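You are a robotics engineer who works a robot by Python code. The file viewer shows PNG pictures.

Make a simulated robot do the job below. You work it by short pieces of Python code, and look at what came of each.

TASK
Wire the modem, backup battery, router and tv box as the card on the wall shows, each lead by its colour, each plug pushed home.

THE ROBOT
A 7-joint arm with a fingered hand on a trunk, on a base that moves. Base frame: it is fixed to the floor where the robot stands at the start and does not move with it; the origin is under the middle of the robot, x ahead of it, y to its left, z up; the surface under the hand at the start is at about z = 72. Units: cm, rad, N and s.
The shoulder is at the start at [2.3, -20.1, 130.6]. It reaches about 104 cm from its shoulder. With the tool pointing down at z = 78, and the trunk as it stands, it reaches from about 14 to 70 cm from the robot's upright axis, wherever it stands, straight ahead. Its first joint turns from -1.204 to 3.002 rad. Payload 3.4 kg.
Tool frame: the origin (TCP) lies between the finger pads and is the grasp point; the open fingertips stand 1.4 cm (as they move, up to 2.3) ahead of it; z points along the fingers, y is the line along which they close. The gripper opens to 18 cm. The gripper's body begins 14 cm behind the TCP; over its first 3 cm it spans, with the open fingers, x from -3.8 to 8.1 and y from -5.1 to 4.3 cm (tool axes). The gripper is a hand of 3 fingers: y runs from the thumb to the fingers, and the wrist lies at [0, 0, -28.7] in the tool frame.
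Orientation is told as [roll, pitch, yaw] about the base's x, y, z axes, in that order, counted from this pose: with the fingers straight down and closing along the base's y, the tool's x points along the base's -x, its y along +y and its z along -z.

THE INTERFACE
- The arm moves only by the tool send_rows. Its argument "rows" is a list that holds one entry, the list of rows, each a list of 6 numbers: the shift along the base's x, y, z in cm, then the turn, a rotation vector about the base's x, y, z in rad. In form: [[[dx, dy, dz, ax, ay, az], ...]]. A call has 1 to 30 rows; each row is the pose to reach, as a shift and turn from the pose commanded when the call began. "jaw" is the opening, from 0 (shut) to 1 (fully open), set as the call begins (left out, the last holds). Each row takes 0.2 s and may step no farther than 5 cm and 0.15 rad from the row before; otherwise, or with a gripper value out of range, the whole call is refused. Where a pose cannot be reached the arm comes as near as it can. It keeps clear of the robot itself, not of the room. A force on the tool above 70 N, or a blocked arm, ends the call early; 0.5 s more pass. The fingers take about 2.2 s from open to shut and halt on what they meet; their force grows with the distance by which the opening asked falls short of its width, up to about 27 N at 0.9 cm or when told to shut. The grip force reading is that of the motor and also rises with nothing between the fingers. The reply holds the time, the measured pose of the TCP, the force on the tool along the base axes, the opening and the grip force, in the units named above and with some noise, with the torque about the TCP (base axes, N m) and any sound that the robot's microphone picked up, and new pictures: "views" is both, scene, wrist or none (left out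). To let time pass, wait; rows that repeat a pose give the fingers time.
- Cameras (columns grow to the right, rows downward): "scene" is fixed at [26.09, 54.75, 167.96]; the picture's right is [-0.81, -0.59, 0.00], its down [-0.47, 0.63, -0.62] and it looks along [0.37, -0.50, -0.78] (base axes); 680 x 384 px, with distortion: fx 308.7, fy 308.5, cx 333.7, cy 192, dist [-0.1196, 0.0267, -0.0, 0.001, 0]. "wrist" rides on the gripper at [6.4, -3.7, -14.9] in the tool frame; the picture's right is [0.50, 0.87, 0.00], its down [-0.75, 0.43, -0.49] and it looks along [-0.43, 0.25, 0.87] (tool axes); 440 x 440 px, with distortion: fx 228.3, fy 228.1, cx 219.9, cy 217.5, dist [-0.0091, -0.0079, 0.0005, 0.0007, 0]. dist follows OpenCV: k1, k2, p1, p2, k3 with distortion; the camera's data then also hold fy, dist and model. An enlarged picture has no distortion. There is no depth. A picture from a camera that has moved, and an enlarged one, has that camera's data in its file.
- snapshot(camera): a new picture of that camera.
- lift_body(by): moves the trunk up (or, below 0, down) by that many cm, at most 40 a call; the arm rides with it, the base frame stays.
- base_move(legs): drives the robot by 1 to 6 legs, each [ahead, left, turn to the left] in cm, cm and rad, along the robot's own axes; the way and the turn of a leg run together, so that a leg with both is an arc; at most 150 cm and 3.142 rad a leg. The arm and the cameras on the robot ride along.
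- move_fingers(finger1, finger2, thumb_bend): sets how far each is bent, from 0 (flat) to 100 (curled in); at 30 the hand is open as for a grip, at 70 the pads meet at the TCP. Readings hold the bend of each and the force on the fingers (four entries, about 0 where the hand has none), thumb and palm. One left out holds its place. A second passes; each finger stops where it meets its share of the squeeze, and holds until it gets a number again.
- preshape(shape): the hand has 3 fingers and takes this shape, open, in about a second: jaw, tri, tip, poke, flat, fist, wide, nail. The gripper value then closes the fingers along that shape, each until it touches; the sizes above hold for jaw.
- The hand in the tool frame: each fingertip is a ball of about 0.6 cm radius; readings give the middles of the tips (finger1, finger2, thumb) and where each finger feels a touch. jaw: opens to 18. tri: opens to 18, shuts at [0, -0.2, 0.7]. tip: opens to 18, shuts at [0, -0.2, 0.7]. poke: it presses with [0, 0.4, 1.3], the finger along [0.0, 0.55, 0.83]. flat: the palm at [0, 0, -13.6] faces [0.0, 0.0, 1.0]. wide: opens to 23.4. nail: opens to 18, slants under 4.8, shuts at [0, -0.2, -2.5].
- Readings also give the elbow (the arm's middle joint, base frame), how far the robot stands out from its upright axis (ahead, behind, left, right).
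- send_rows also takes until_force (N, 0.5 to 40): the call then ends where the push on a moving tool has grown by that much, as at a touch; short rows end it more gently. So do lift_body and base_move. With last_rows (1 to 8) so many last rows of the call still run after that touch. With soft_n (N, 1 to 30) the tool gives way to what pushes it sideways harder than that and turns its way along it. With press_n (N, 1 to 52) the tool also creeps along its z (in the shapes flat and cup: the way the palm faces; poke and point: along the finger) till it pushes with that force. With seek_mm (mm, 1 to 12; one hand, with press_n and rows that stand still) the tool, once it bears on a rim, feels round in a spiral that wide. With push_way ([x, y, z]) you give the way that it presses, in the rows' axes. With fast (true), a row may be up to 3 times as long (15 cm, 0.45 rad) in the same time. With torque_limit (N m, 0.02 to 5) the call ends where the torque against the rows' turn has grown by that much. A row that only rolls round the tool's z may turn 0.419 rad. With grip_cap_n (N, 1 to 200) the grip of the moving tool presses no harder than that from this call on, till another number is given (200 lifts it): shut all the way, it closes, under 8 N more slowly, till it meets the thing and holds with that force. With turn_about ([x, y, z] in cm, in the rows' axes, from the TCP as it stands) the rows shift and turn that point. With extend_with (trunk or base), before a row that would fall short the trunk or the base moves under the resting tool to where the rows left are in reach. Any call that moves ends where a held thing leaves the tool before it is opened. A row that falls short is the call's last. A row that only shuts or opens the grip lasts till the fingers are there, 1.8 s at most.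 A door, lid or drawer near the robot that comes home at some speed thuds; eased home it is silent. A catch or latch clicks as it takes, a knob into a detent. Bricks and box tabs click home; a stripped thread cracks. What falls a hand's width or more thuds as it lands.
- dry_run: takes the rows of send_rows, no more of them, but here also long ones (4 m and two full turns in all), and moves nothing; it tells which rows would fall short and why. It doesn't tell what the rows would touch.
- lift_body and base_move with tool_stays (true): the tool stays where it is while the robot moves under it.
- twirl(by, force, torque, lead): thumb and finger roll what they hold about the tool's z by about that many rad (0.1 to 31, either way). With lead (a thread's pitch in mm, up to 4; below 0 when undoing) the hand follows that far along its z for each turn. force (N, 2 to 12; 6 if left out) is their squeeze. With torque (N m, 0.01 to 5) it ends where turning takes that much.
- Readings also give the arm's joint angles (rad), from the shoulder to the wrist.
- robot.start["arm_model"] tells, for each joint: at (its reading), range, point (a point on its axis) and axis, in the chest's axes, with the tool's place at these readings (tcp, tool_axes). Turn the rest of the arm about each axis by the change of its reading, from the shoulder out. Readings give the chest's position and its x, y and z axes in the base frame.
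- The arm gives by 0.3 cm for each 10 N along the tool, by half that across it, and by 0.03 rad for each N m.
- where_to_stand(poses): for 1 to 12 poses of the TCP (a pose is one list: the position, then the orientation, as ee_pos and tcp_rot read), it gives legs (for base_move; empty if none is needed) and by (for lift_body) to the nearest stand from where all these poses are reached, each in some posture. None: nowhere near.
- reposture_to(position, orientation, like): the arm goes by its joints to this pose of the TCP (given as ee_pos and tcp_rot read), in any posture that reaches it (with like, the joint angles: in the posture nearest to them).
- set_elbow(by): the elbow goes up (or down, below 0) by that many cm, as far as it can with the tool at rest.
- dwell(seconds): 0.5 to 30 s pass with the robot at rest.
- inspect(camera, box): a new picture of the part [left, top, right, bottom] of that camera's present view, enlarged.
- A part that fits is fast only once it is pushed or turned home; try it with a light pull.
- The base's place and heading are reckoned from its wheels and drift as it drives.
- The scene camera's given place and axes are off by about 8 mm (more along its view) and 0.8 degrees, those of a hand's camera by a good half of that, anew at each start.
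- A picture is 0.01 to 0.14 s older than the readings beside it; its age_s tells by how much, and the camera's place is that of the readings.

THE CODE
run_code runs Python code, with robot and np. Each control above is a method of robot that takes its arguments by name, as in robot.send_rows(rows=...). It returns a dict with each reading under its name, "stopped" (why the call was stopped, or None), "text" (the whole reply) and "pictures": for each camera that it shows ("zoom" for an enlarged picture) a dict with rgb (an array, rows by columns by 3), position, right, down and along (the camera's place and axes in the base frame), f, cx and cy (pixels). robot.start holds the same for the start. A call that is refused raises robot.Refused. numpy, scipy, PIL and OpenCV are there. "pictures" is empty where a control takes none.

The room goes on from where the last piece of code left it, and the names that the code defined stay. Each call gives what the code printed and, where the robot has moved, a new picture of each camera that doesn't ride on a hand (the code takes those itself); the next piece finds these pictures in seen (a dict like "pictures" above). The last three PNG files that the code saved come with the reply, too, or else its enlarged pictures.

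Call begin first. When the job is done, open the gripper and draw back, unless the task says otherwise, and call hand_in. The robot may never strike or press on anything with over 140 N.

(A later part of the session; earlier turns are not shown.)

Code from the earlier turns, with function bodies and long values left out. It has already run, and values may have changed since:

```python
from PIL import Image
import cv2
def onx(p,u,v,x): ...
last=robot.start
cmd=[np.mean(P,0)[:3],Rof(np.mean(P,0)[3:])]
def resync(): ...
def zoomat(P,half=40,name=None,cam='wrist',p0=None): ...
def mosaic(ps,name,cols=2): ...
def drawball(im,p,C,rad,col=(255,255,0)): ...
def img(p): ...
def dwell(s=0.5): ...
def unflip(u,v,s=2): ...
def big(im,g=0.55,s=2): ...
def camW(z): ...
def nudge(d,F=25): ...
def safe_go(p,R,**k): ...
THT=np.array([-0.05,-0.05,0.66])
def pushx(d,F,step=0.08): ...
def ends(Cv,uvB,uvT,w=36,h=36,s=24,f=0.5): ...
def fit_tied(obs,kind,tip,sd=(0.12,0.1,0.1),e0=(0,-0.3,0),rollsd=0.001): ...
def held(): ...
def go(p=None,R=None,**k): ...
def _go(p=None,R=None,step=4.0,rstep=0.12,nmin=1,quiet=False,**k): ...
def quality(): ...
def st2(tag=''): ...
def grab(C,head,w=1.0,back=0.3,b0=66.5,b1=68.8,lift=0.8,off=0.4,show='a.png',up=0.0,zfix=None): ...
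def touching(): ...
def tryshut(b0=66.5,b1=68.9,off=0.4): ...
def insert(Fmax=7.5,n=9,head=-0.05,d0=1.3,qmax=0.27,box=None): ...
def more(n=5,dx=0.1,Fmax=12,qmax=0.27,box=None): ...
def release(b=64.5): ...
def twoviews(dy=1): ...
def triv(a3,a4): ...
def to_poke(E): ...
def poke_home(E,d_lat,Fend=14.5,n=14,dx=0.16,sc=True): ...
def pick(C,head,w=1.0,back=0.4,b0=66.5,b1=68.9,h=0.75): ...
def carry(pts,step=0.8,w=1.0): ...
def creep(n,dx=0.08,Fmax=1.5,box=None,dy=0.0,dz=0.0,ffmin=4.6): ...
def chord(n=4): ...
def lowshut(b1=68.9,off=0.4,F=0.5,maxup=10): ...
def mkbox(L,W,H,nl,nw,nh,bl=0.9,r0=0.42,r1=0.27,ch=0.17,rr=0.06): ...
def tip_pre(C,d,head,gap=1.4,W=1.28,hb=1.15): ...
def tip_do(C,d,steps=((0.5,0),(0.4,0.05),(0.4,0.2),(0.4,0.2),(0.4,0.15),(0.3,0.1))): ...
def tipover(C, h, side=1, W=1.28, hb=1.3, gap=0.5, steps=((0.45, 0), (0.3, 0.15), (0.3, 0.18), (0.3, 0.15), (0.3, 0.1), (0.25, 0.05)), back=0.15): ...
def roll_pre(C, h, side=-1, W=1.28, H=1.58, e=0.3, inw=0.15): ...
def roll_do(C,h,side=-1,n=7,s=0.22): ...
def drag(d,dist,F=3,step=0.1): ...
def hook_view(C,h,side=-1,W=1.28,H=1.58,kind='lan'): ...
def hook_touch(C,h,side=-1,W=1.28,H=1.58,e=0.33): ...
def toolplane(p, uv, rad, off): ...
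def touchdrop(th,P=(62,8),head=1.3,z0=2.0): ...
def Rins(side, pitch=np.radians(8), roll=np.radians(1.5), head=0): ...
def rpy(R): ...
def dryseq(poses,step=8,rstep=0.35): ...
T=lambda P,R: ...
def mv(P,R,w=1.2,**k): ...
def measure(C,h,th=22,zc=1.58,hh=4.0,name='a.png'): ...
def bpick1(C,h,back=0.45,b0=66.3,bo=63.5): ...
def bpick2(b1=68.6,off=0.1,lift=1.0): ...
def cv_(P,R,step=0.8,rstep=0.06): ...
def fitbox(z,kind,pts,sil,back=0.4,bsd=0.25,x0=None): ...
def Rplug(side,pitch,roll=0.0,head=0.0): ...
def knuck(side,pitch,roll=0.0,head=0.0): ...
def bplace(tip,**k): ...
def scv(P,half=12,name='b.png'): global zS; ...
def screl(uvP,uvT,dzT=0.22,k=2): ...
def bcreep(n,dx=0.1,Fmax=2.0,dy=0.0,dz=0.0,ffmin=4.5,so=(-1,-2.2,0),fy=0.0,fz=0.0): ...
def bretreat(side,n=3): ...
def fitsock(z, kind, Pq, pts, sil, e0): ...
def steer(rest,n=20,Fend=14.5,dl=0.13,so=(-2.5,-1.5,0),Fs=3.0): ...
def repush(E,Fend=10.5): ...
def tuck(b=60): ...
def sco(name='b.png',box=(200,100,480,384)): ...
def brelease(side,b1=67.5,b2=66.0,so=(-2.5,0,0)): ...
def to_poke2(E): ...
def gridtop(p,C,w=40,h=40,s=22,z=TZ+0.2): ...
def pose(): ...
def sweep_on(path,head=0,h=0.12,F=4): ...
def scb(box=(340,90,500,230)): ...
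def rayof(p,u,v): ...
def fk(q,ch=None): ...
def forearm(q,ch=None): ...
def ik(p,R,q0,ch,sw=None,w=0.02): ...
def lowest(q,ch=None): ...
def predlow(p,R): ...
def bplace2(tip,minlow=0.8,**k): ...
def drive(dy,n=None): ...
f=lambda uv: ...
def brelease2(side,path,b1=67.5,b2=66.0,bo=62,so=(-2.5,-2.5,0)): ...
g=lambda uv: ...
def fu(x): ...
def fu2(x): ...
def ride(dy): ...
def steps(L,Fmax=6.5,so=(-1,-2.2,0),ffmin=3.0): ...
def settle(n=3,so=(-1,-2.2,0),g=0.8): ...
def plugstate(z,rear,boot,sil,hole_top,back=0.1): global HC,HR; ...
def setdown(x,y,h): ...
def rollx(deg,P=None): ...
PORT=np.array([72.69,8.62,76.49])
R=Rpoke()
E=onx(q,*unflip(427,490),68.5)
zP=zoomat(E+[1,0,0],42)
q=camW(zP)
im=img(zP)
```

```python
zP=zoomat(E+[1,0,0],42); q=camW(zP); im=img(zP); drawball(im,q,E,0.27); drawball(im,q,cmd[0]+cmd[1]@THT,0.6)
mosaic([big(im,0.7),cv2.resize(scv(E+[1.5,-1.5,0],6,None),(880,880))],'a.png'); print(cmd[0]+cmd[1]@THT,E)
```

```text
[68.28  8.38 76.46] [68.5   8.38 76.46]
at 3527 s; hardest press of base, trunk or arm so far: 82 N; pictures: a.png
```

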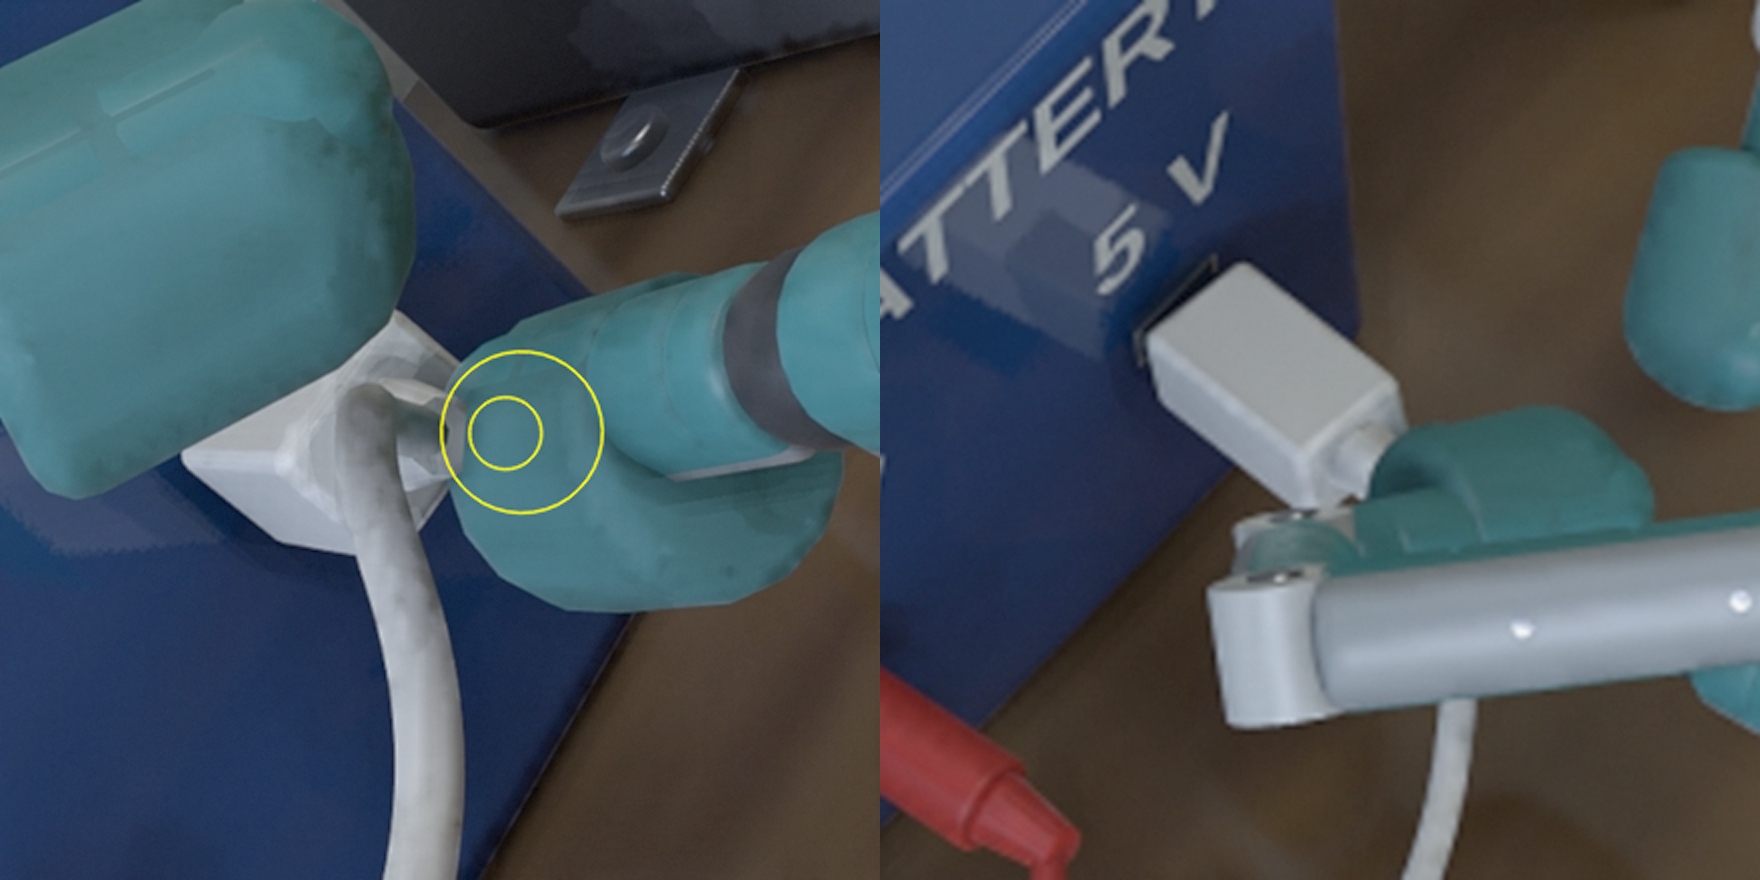

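```python
def pv():
    global zP,q
    zP=zoomat(E+[1,0,0],42); q=camW(zP); im=img(zP); B=cmd[0]+cmd[1]@THT; drawball(im,q,B+[0.55,0,0],0.1); drawball(im,q,B,0.6)
    mosaic([big(im,0.7),cv2.resize(scv(E+[1.5,-1.5,0],6,None),(880,880))],'a.png'); print(B)
nudge([-0.25,0.05,0.05]); nudge([-0.05,0.2,0.28]); nudge([0.12,0,0]); nudge([0.12,0,0]); pv()
```

```text
cmd [67.56  8.48 76.98] ee [67.61, 8.42, 76.93] F [-1.21, -0.85, -1.66] ff 0.1 1.9 heard None touch [None, [0.3, 0.42, 0.73]]
cmd [67.51  8.68 77.26] ee [67.56, 8.64, 77.23] F [0.35, -2.37, -2.37] ff 0.0 2.6 heard None touch [None, [0.24, 0.34, 0.72]]
cmd [67.63  8.68 77.26] ee [67.65, 8.73, 77.25] F [-0.63, -2.94, -1.88] ff 0.0 4.1 heard None touch [None, [0.34, 0.29, 0.74]]
cmd [67.75  8.68 77.26] ee [67.74, 8.74, 77.16] F [-2.2, -2.57, -2.32] ff 0.0 4.1 heard None touch [None, [0.3, 0.32, 0.63]]
[68.22  8.63 76.79]
at 3533 s; hardest press of base, trunk or arm so far: 82 N; pictures: scene, a.png
```

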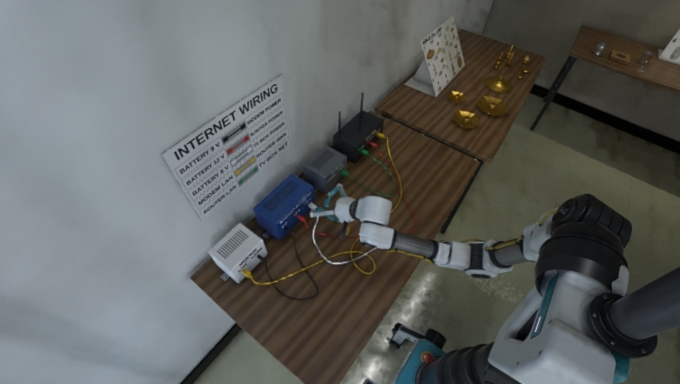

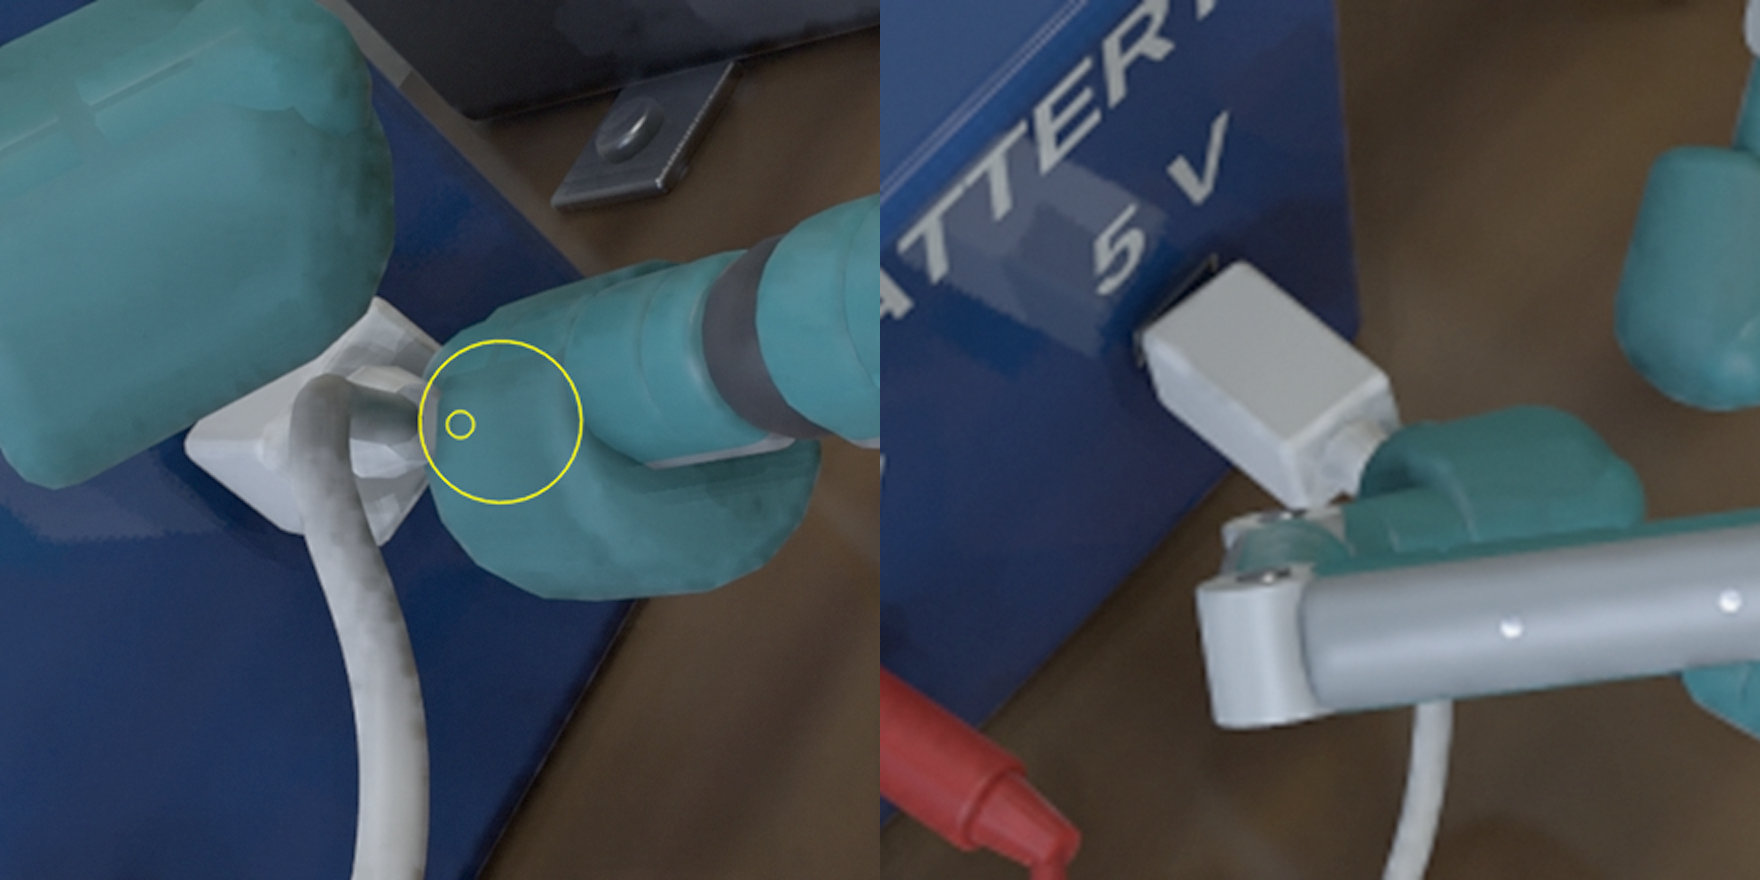

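```python
for i in range(4): nudge([0.03,-0.14,-0.15])
pv()
```

```text
cmd [67.78  8.54 77.11] ee [67.77, 8.83, 77.08] F [-2.88, -0.16, -1.52] ff 0.1 4.1 heard None touch [None, [0.07, 0.37, 0.98]]
cmd [67.81  8.4  76.96] ee [67.75, 8.68, 76.98] F [-3.4, 0.24, -0.59] ff 0.0 3.9 heard None touch [None, [0.11, 0.3, 0.97]]
cmd [67.84  8.26 76.81] ee [67.81, 8.44, 76.91] F [-2.97, 0.43, -0.3] ff 0.1 4.4 heard None touch [None, [0.12, 0.33, 0.9]]
cmd [67.87  8.12 76.66] ee [67.73, 8.19, 76.6] F [-4.08, 0.47, -0.22] ff 0.0 4.6 heard None touch [None, [0.1, 0.23, 0.99]]
[68.34  8.07 76.19]
at 3539 s; hardest press of base, trunk or arm so far: 82 N; pictures: scene, a.png
```

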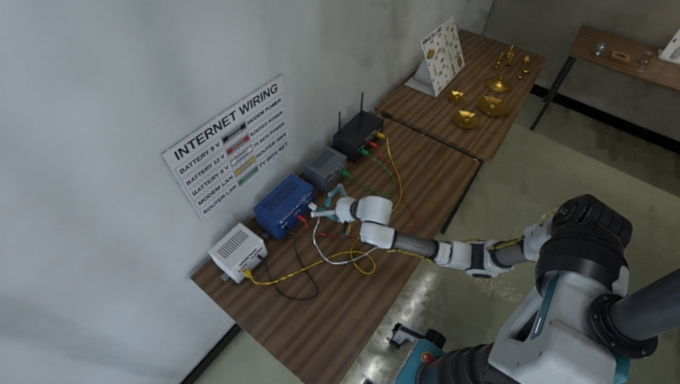

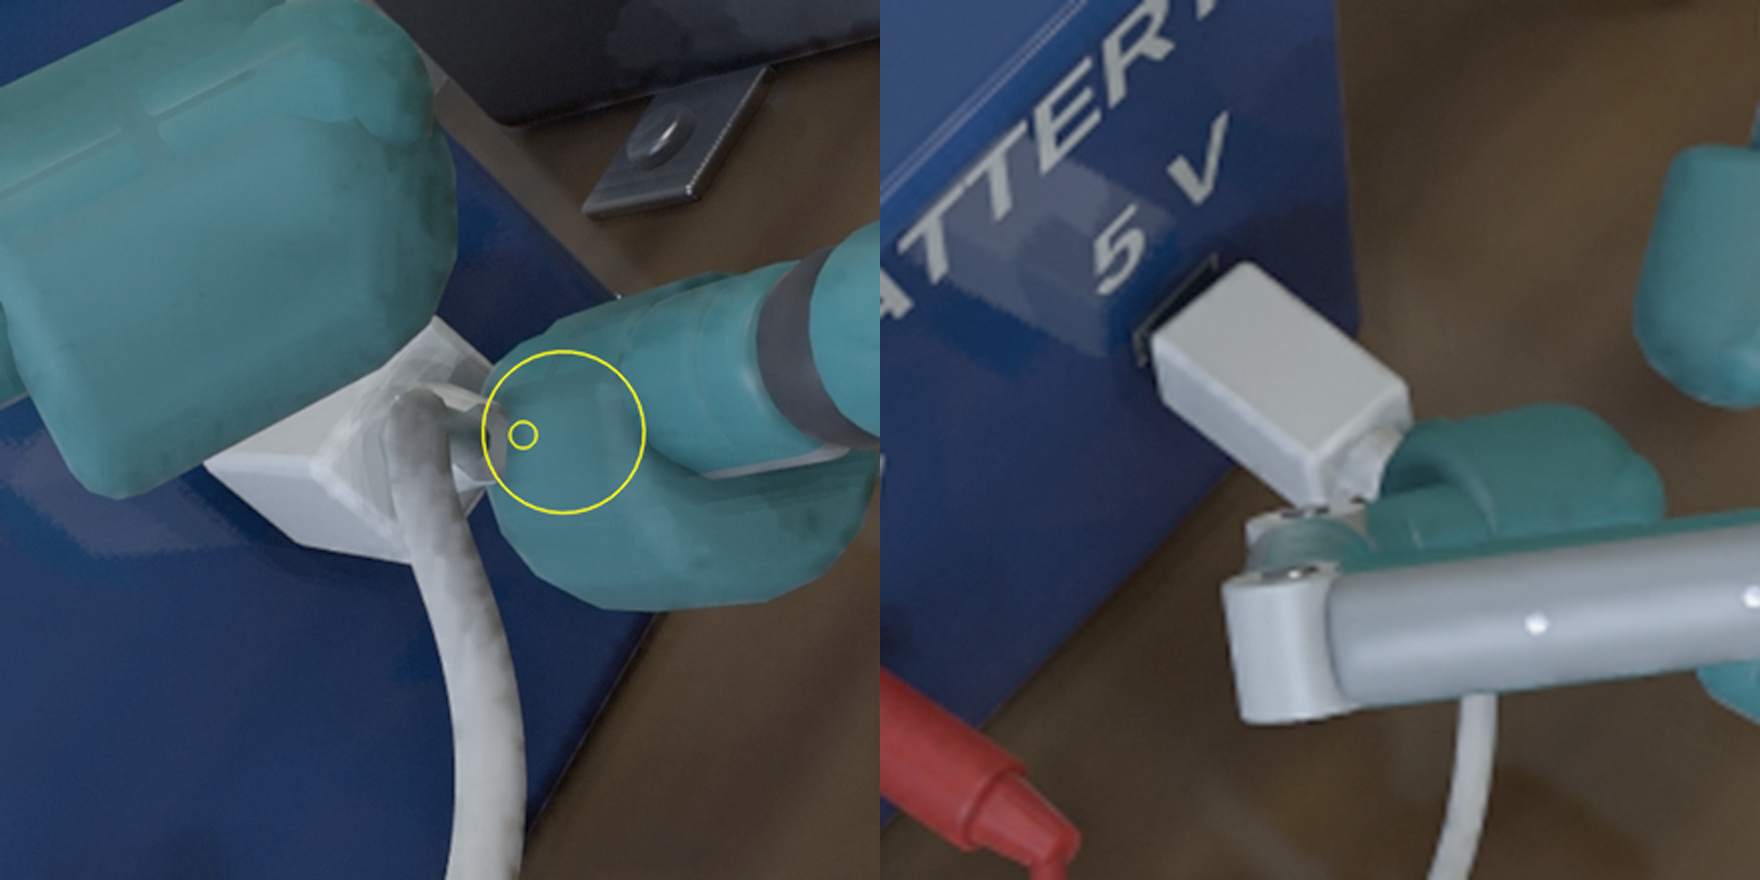

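```python
def tilt(rLT,rLB,fLT,fLB,xr=69.6):
    A=[onx(q,*unflip(*uv),x) for uv,x in [(rLT,xr),(rLB,xr),(fLT,xr+2.7),(fLB,xr+2.7)]]
    dd=(A[0]+A[1]-A[2]-A[3])/2; print(np.array(A)); print('tail off axis at boot end: dy %.2f dz %.2f'%(dd[1]*4.4/2.7,dd[2]*4.4/2.7))
tilt((318,466),(412,564),(205,460),(298,543))
```

```text
[[69.6   9.1  77.15]
 [69.6   9.19 76.05]
 [72.3   8.78 76.95]
 [72.3   8.8  75.8 ]]
tail off axis at boot end: dy 0.58 dz 0.36
at 3539 s; hardest press of base, trunk or arm so far: 82 N; pictures: none, as the robot has not moved
```

```python
for i in range(4):
    F=-last['mean force'][0]
    nudge([0.03 if F<4.5 else 0.0,-0.12,-0.06])
    if not last.get('touch'): break
pv()
```

```text
cmd [67.9  8.  76.6] ee [67.8, 8.07, 76.63] F [-3.76, 0.23, -0.06] ff 0.0 4.4 heard None touch [None, [0.13, 0.34, 0.87]]
cmd [67.93  7.88 76.54] ee [67.78, 8.08, 76.55] F [-3.97, 0.17, -0.36] ff 0.1 4.6 heard None touch [None, [0.12, 0.32, 1.03]]
cmd [67.96  7.76 76.48] ee [67.8, 7.88, 76.5] F [-3.37, 0.28, -0.32] ff 0.0 3.9 heard None touch [None, [-0.01, 0.38, 0.84]]
cmd [67.99  7.64 76.42] ee [67.89, 7.75, 76.47] F [-3.7, -0.01, -0.18] ff 0.0 3.9 heard None touch [None, [0.1, 0.26, 0.9]]
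[68.46  7.59 75.95]
at 3545 s; hardest press of base, trunk or arm so far: 82 N; pictures: scene, a.png
```

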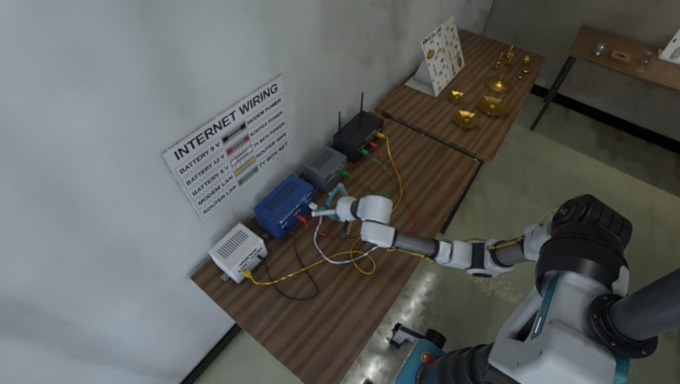

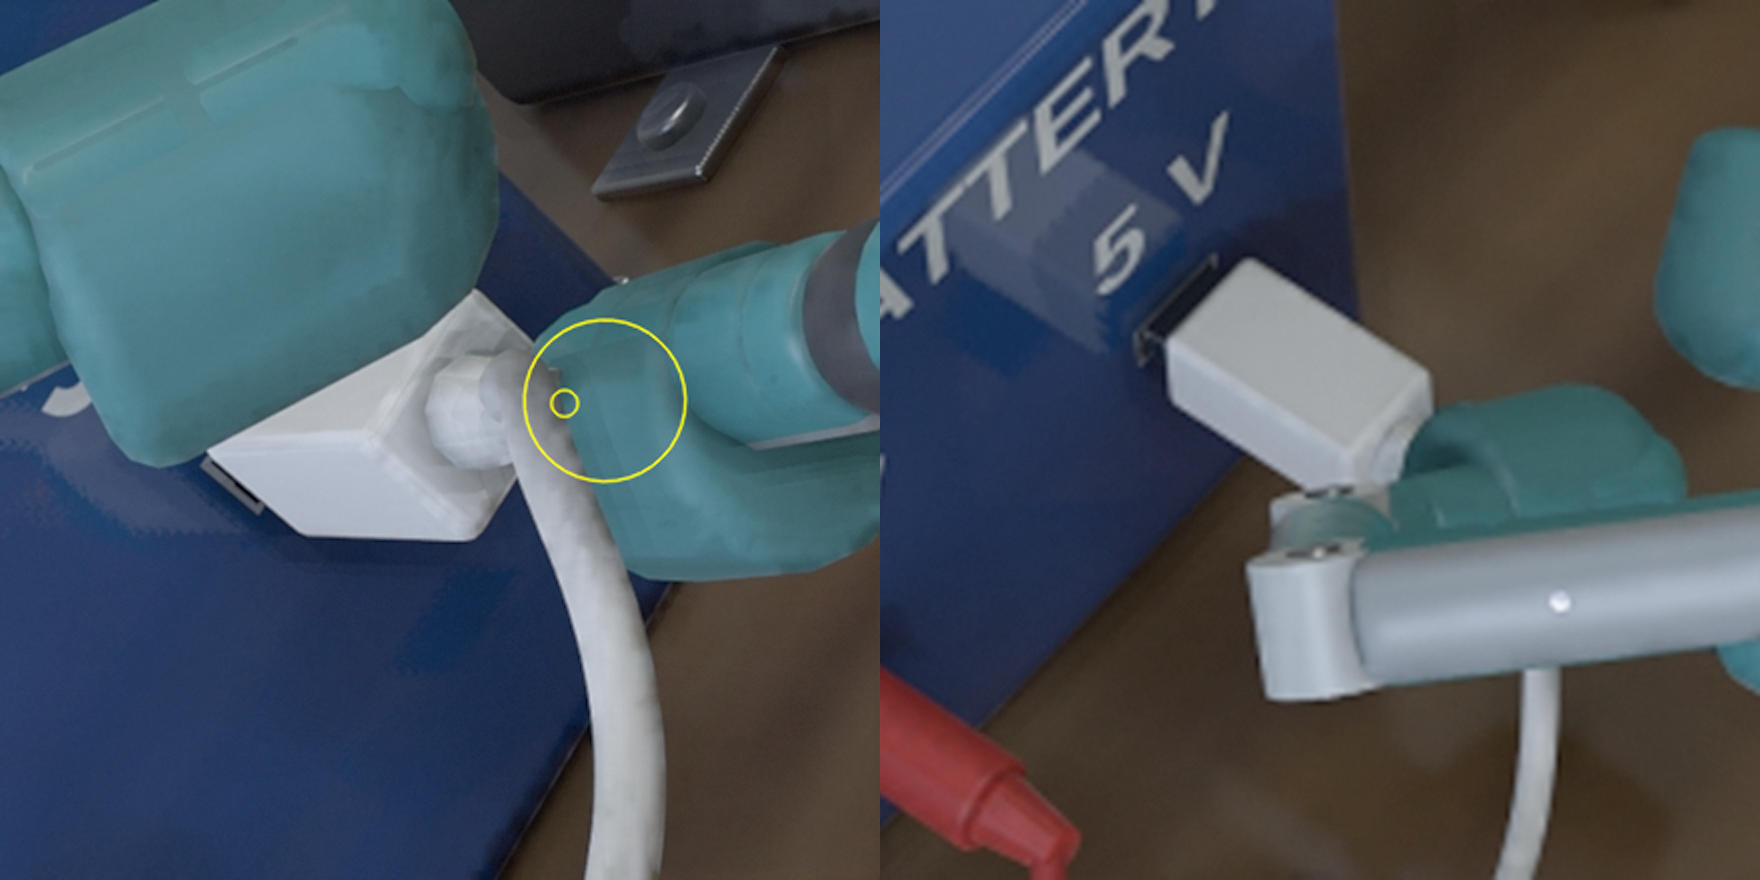

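```python
tilt((369,432),(476,541),(208,455),(303,536))
ss=[]
for i in range(8):
    F=np.array(last['mean force'])
    h=nudge([0.12,0,0],F=20); ss.append(cv2.resize(scv(PORT+[-2,-2.2,0],7,None),(440,440)))
    F=last['mean force']
    if F[0]<-8.5 or not last.get('touch') or abs(F[1])>2 or abs(F[2])>2 or h: break
pv(); a=np.array(Image.open('a.png')); mosaic(ss[-4:],'b.png',4)
```

```text
[[69.6   8.59 76.9 ]
 [69.6   8.68 75.66]
 [72.3   8.73 76.89]
 [72.3   8.73 75.76]]
tail off axis at boot end: dy -0.15 dz -0.07
cmd [68.11  7.64 76.42] ee [67.98, 7.67, 76.42] F [-4.48, -0.33, -1.1] ff 0.0 5.3 heard None touch [None, [0.15, 0.19, 0.87]]
cmd [68.23  7.64 76.42] ee [68.04, 7.76, 76.29] F [-6.11, -0.6, -0.66] ff 0.0 7.2 heard None touch [None, [0.05, 0.23, 0.92]]
cmd [68.35  7.64 76.42] ee [68.04, 7.66, 76.25] F [-7.85, -0.54, -1.16] ff 0.0 8.6 heard None touch [None, [0.14, 0.23, 0.75]]
cmd [68.47  7.64 76.42] ee [68.11, 7.69, 76.37] F [-10.37, -1.38, -1.94] ff 0.0 10.9 heard None touch [None, [0.17, 0.18, 0.91]]
[68.94  7.59 75.95]
at 3551 s; hardest press of base, trunk or arm so far: 82 N; pictures: scene, a.png, b.png
```

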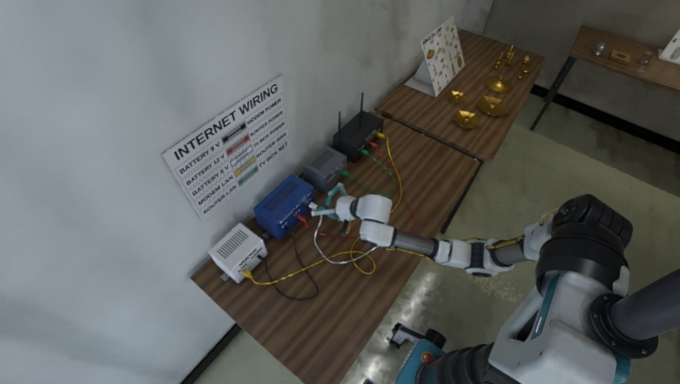

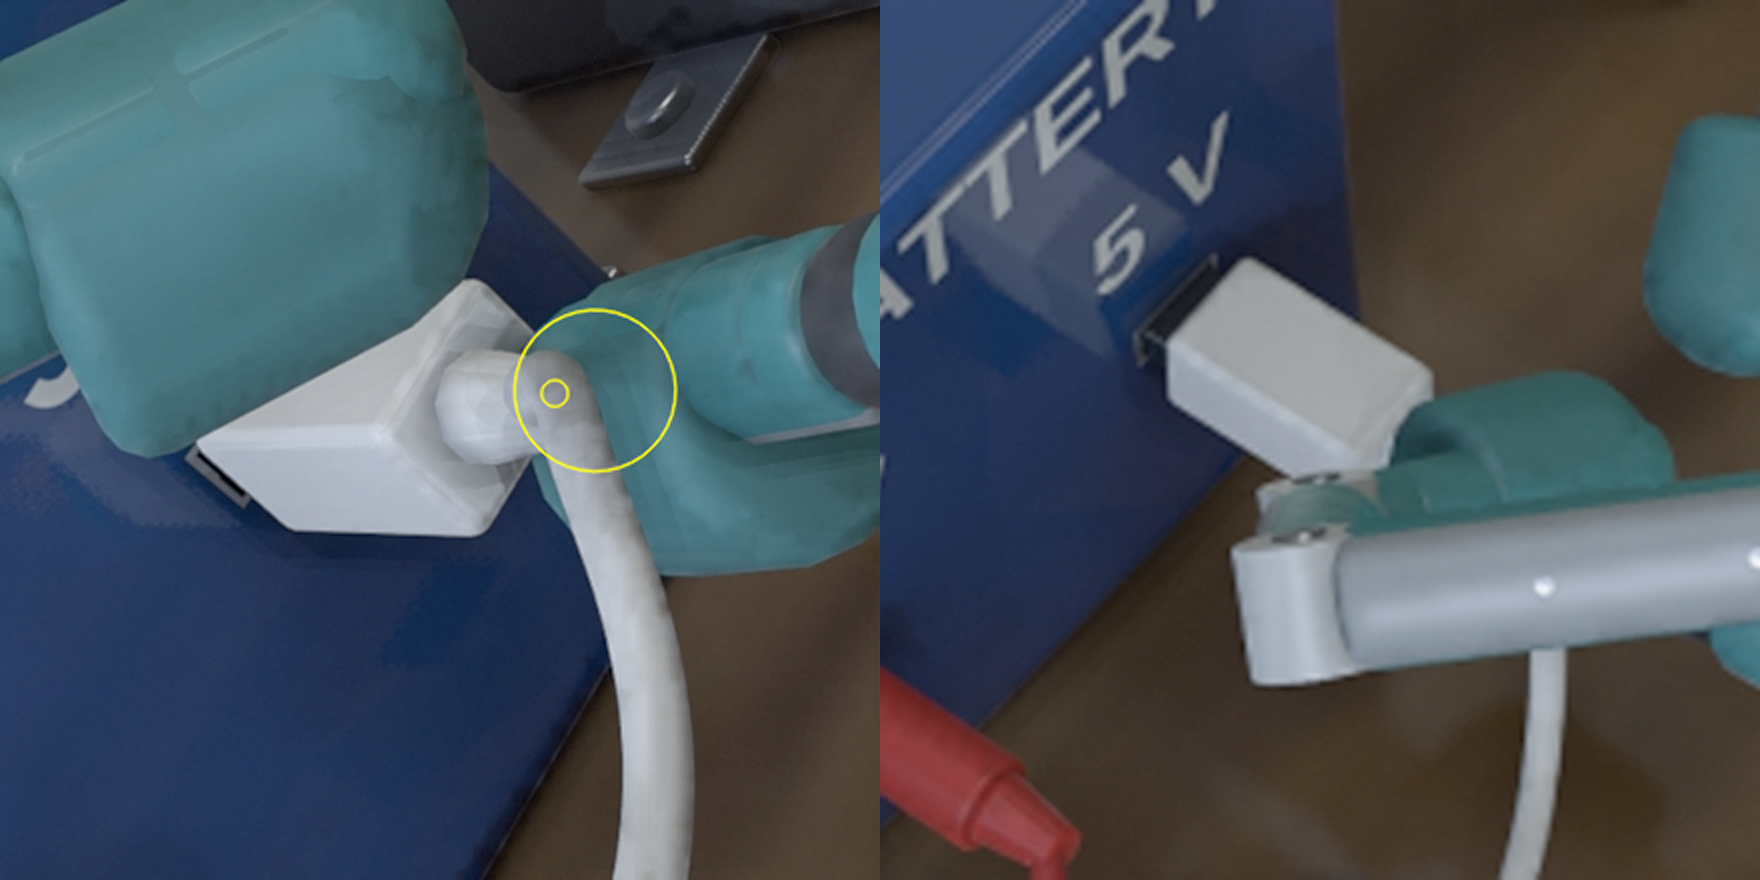

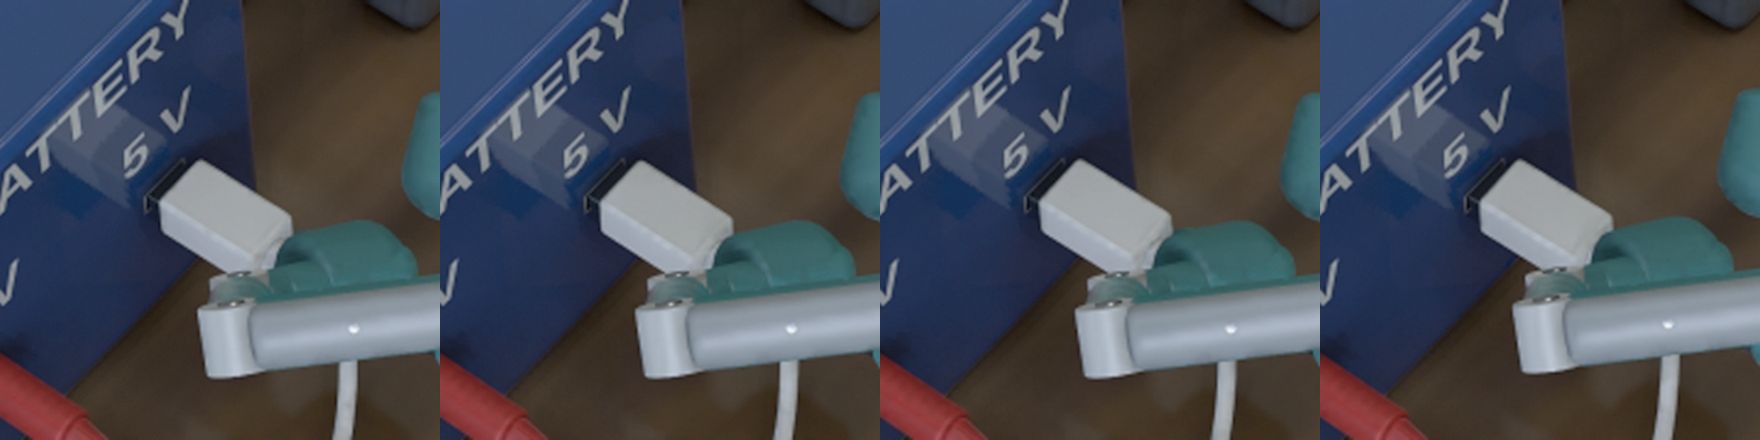

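```python
ss=[]
for dd in [[0,-0.02,-0.08],[0.05,-0.02,-0.06],[0.08,0,-0.03],[0.08,0,0],[0.08,0,0]]:
    h=nudge(dd,F=20); ss.append(cv2.resize(scv(PORT+[-2,-2.2,0],7,None),(440,440)))
    F=last['mean force']
    if F[0]<-14 or not last.get('touch') or abs(F[1])>3 or abs(F[2])>3 or h: break
pv(); mosaic(ss[-4:],'b.png',4)
```

```text
cmd [68.47  7.62 76.34] ee [68.15, 7.66, 76.17] F [-10.55, -1.32, -1.46] ff 0.0 11.9 heard None touch [None, [0.11, 0.22, 0.9]]
cmd [68.52  7.6  76.28] ee [68.36, 7.73, 76.16] F [-8.18, -1.41, -1.21] ff 0.0 9.4 heard None touch [None, [0.04, 0.16, 0.89]]
cmd [68.6   7.6  76.25] ee [68.39, 7.72, 76.15] F [-7.99, -1.88, -1.17] ff 0.1 9.3 heard None touch [None, [0.11, 0.15, 0.95]]
cmd [68.68  7.6  76.25] ee [68.44, 7.75, 76.21] F [-8.48, -1.38, -1.37] ff 0.0 9.9 heard snap touch [None, [0.1, 0.25, 0.8]]
[69.15  7.55 75.78]
at 3557 s; hardest press of base, trunk or arm so far: 82 N; pictures: scene, a.png, b.png
```

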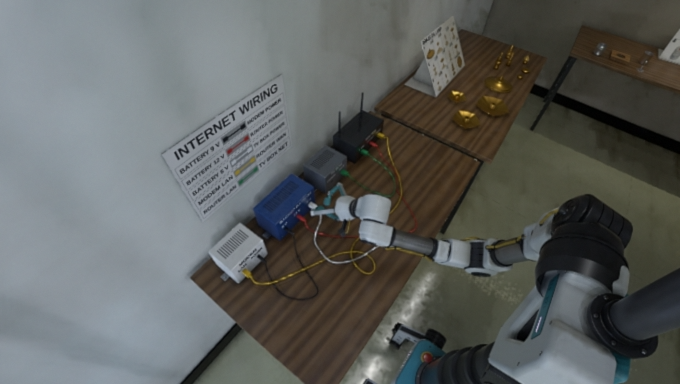

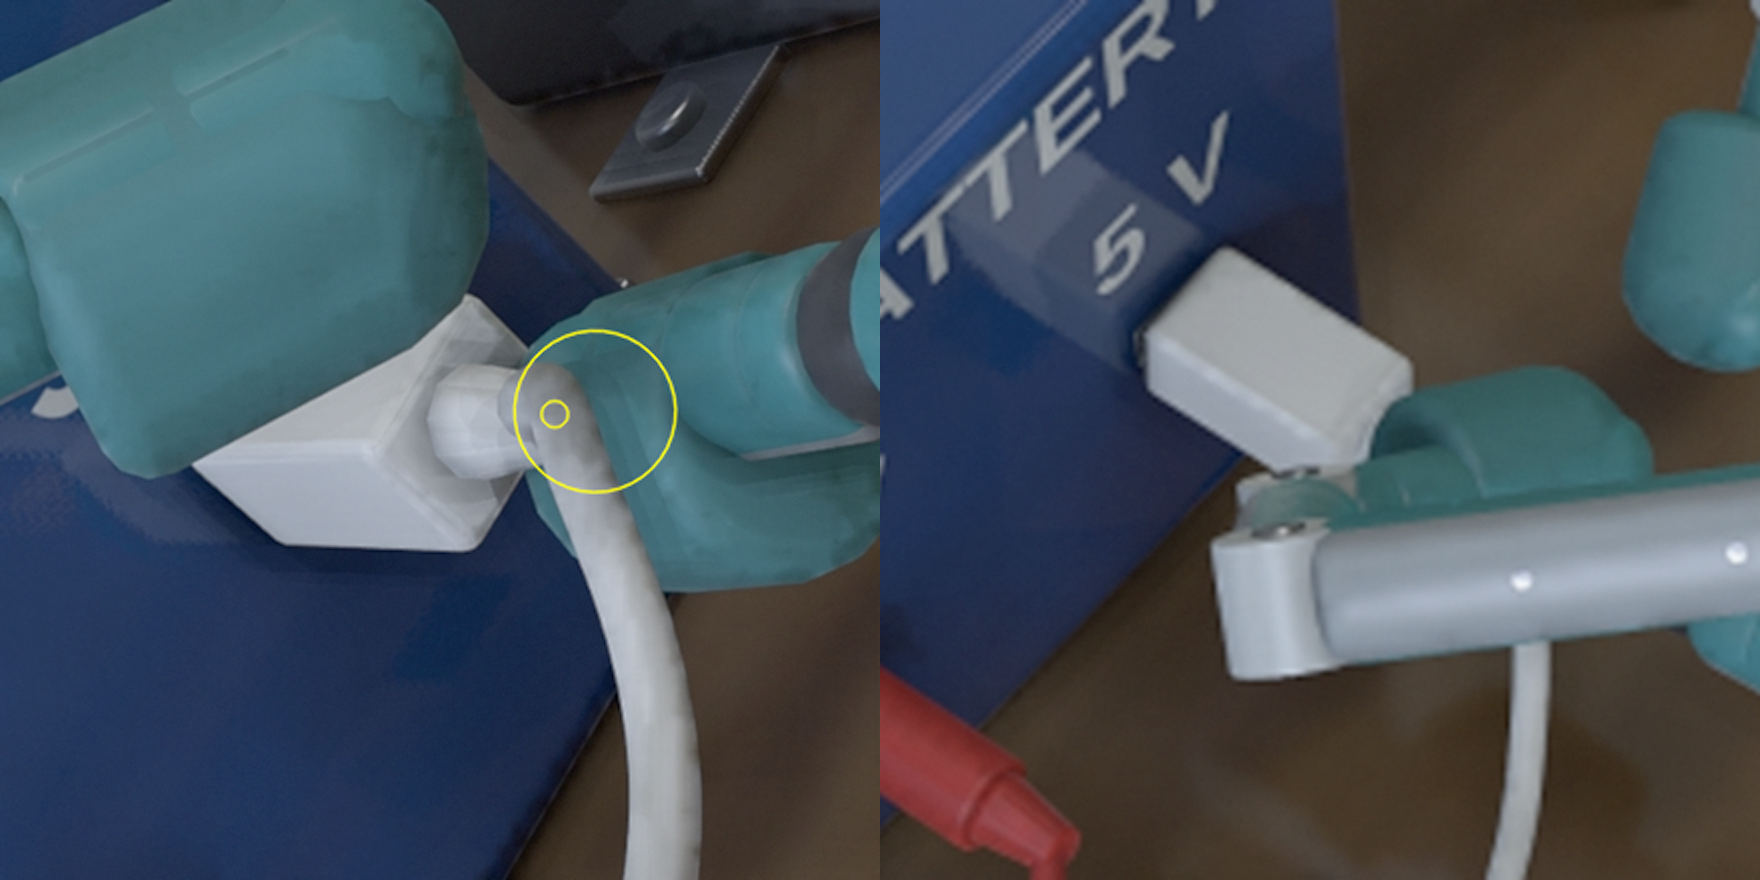

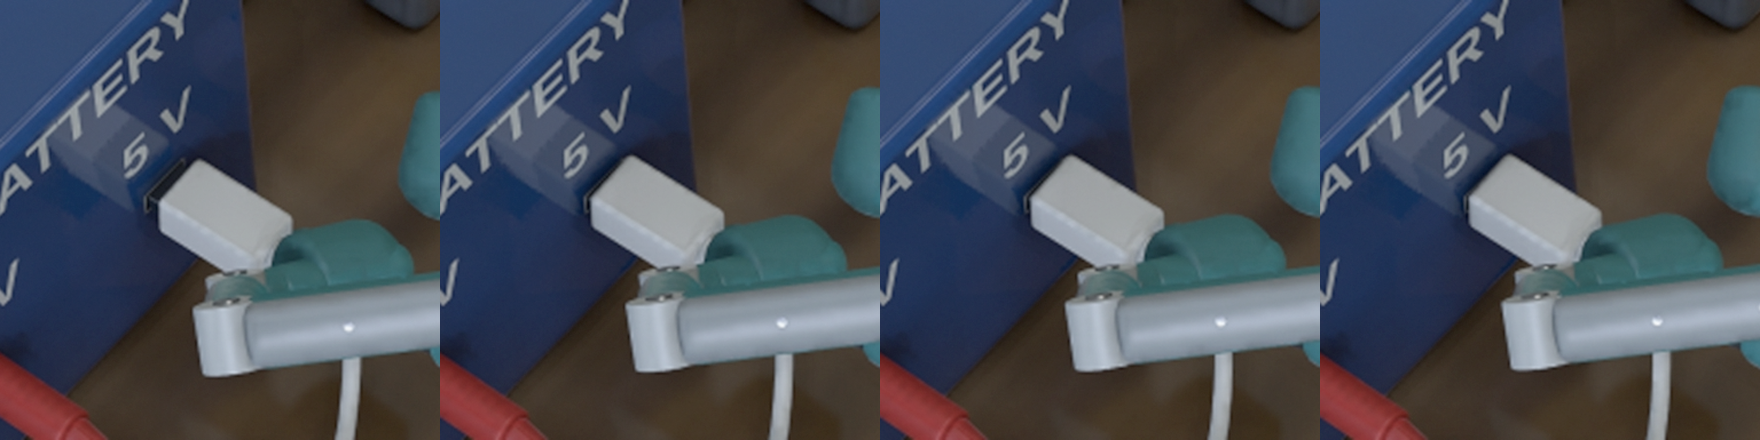

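```python
ss=[]
for i in range(8):
    h=nudge([0.09,0,0],F=20); ss.append(cv2.resize(scv(PORT+[-2,-2.2,0],7,None),(440,440)))
    F=last['mean force']
    if F[0]<-13.2 or not last.get('touch') or abs(F[1])>3.5 or abs(F[2])>3.5: break
pv(); mosaic(ss[-4:],'b.png',4)
```

```text
cmd [68.77  7.6  76.25] ee [68.49, 7.75, 76.16] F [-9.65, -1.27, -1.25] ff 0.1 11.0 heard None touch [None, [0.05, 0.21, 0.82]]
cmd [68.86  7.6  76.25] ee [68.48, 7.75, 76.14] F [-10.19, -1.07, -1.35] ff 0.0 11.5 heard None touch [None, [0.09, 0.27, 0.94]]
cmd [68.95  7.6  76.25] ee [68.62, 7.77, 76.02] F [-12.26, -0.9, -0.49] ff 0.0 12.9 heard None touch [None, [0.12, 0.22, 0.87]]
cmd [69.04  7.6  76.25] ee [68.63, 7.76, 76.04] F [-13.64, -0.41, -1.31] ff 0.0 14.7 heard None touch [None, [0.13, 0.23, 0.87]]
[69.51  7.55 75.78]
at 3562 s; hardest press of base, trunk or arm so far: 82 N; pictures: scene, a.png, b.png
```

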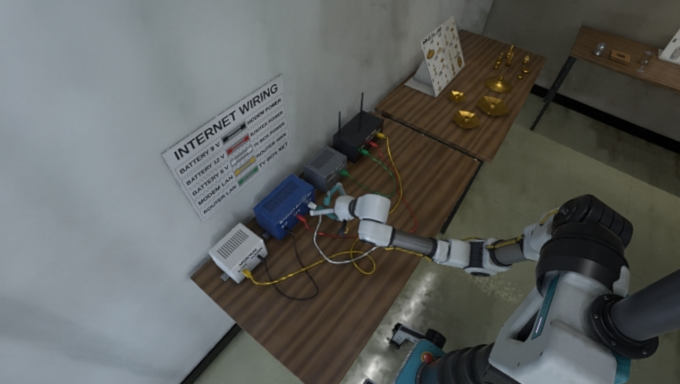

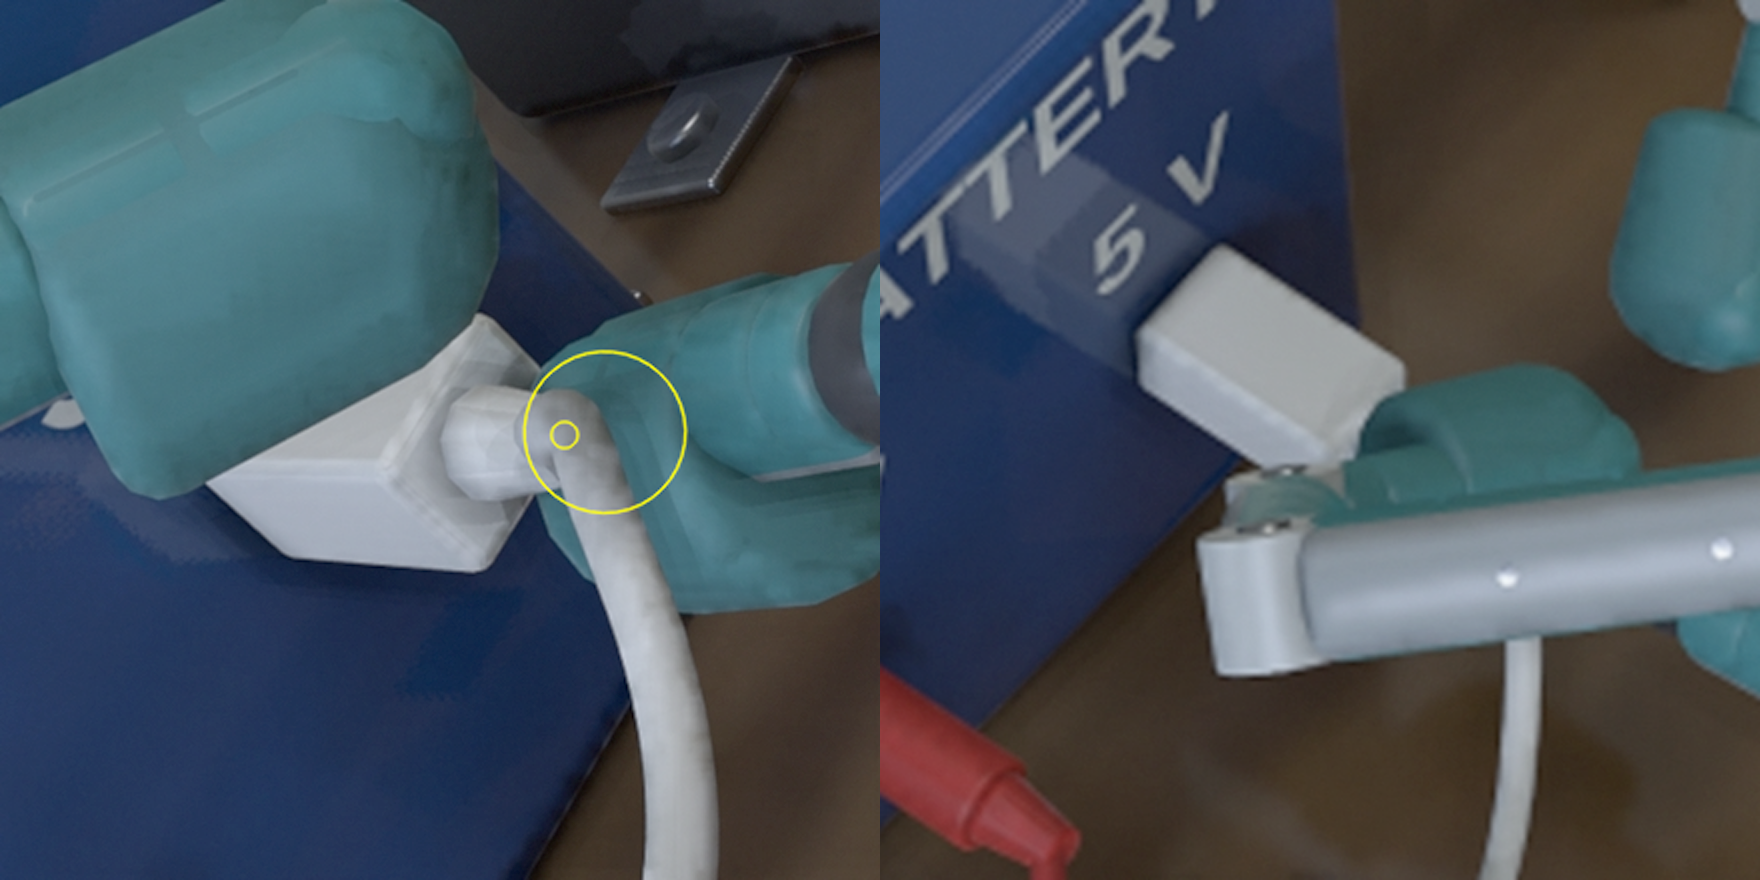

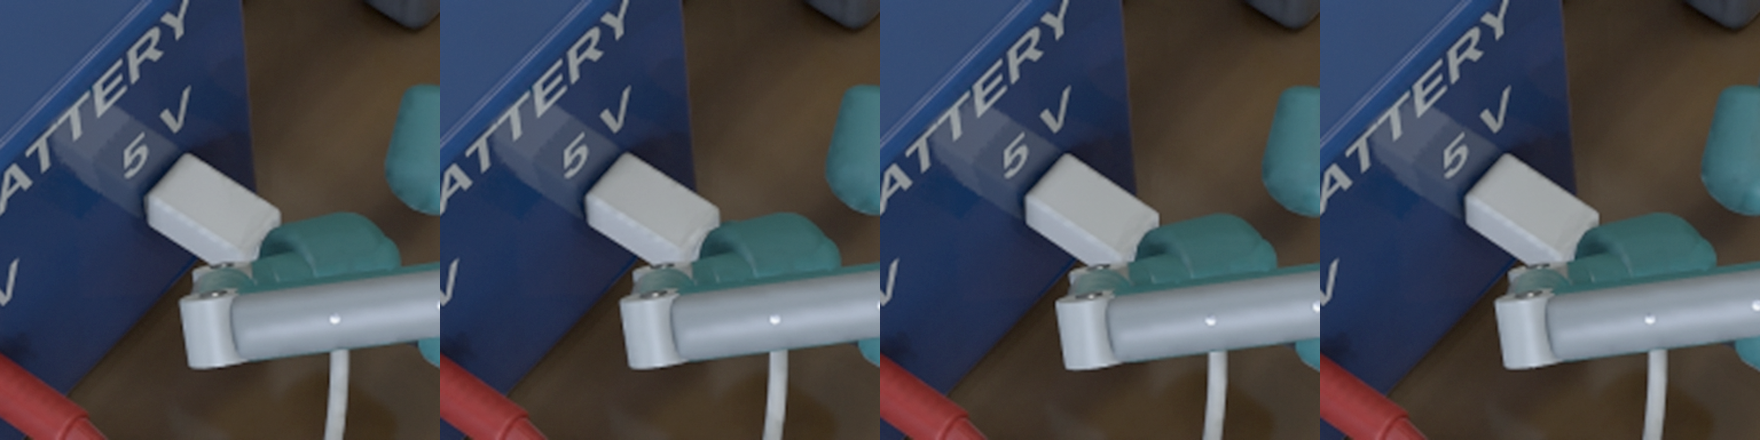

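```python
for dd in [[-0.4,0,0],[-0.4,-0.03,-0.03],[-0.5,-0.1,-0.1],[-0.7,-0.2,-0.1],[-1.0,-0.3,0]]:
    nudge(dd,F=20)
go(cmd[0]+[-2,-1,0.5],step=0.5,quiet=True,until_force=3); dwell(); resync(); print(last['mean force'])
scv(PORT+[-1.5,-2.2,0],7);
```

```text
cmd [68.64  7.6  76.25] ee [68.46, 7.67, 76.14] F [-9.33, -0.71, -1.55] ff 0.1 9.9 heard None touch [None, [0.16, 0.46, 0.92]]
cmd [68.24  7.57 76.22] ee [68.21, 7.75, 76.19] F [-3.02, 0.22, 0.14] ff 0.1 3.5 heard None touch [None, [0.06, 0.37, 0.97]]
cmd [67.74  7.47 76.12] ee [67.81, 7.52, 76.24] F [0.21, 0.15, 0.41] ff 0.0 0.1 heard None touch None
cmd [67.04  7.27 76.02] ee [67.08, 7.43, 76.0] F [-0.11, 0.1, -0.39] ff 0.1 0.0 heard None touch None
cmd [66.04  6.97 76.02] ee [66.16, 6.98, 75.85] F [0.1, -0.06, 0.32] ff 0.0 0.0 heard None touch None
[0.02, 0.17, 0.04]
at 3572 s; hardest press of base, trunk or arm so far: 82 N; pictures: scene, b.png
```

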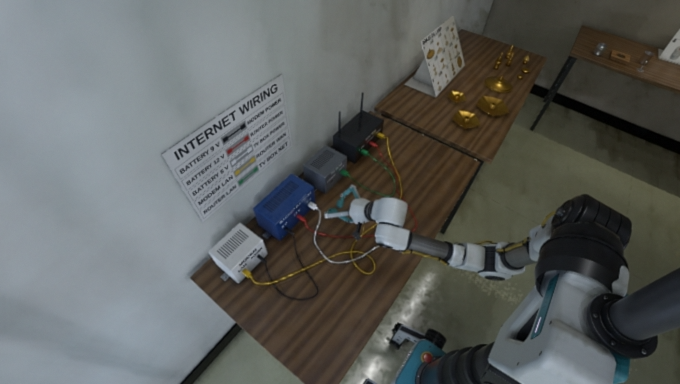

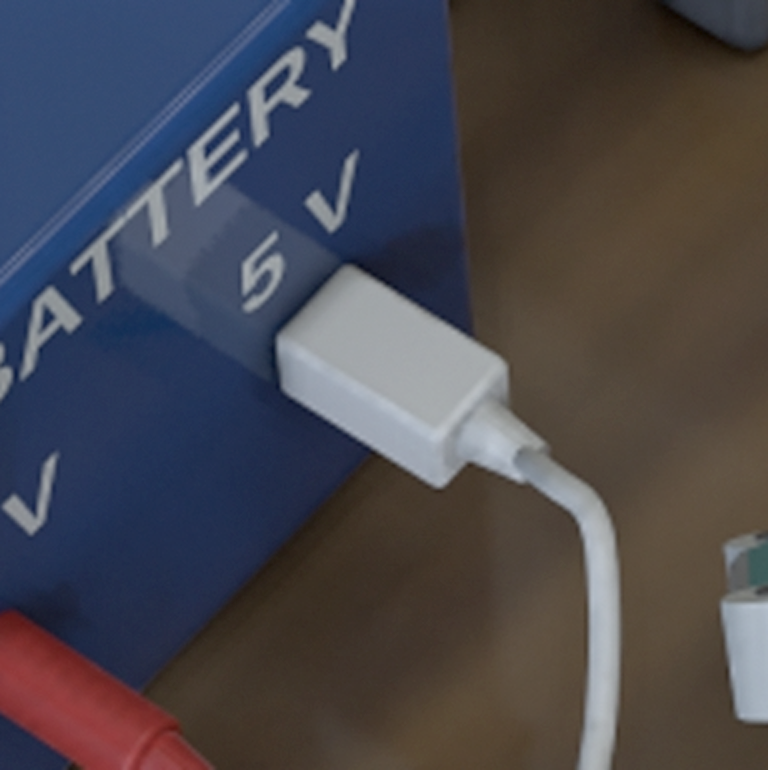

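```python
r=safe_go(cmd[0]+[-2,-2,12],cmd[1],step=1.5,quiet=True); dwell(); resync(); print(cmd[0],last['joint angles'])
```

```text
[62.09  4.01 88.55] [0.26, 0.311, -0.396, 2.224, -0.017, -1.492, 0.497]
at 3575 s; hardest press of base, trunk or arm so far: 82 N; pictures: scene
```

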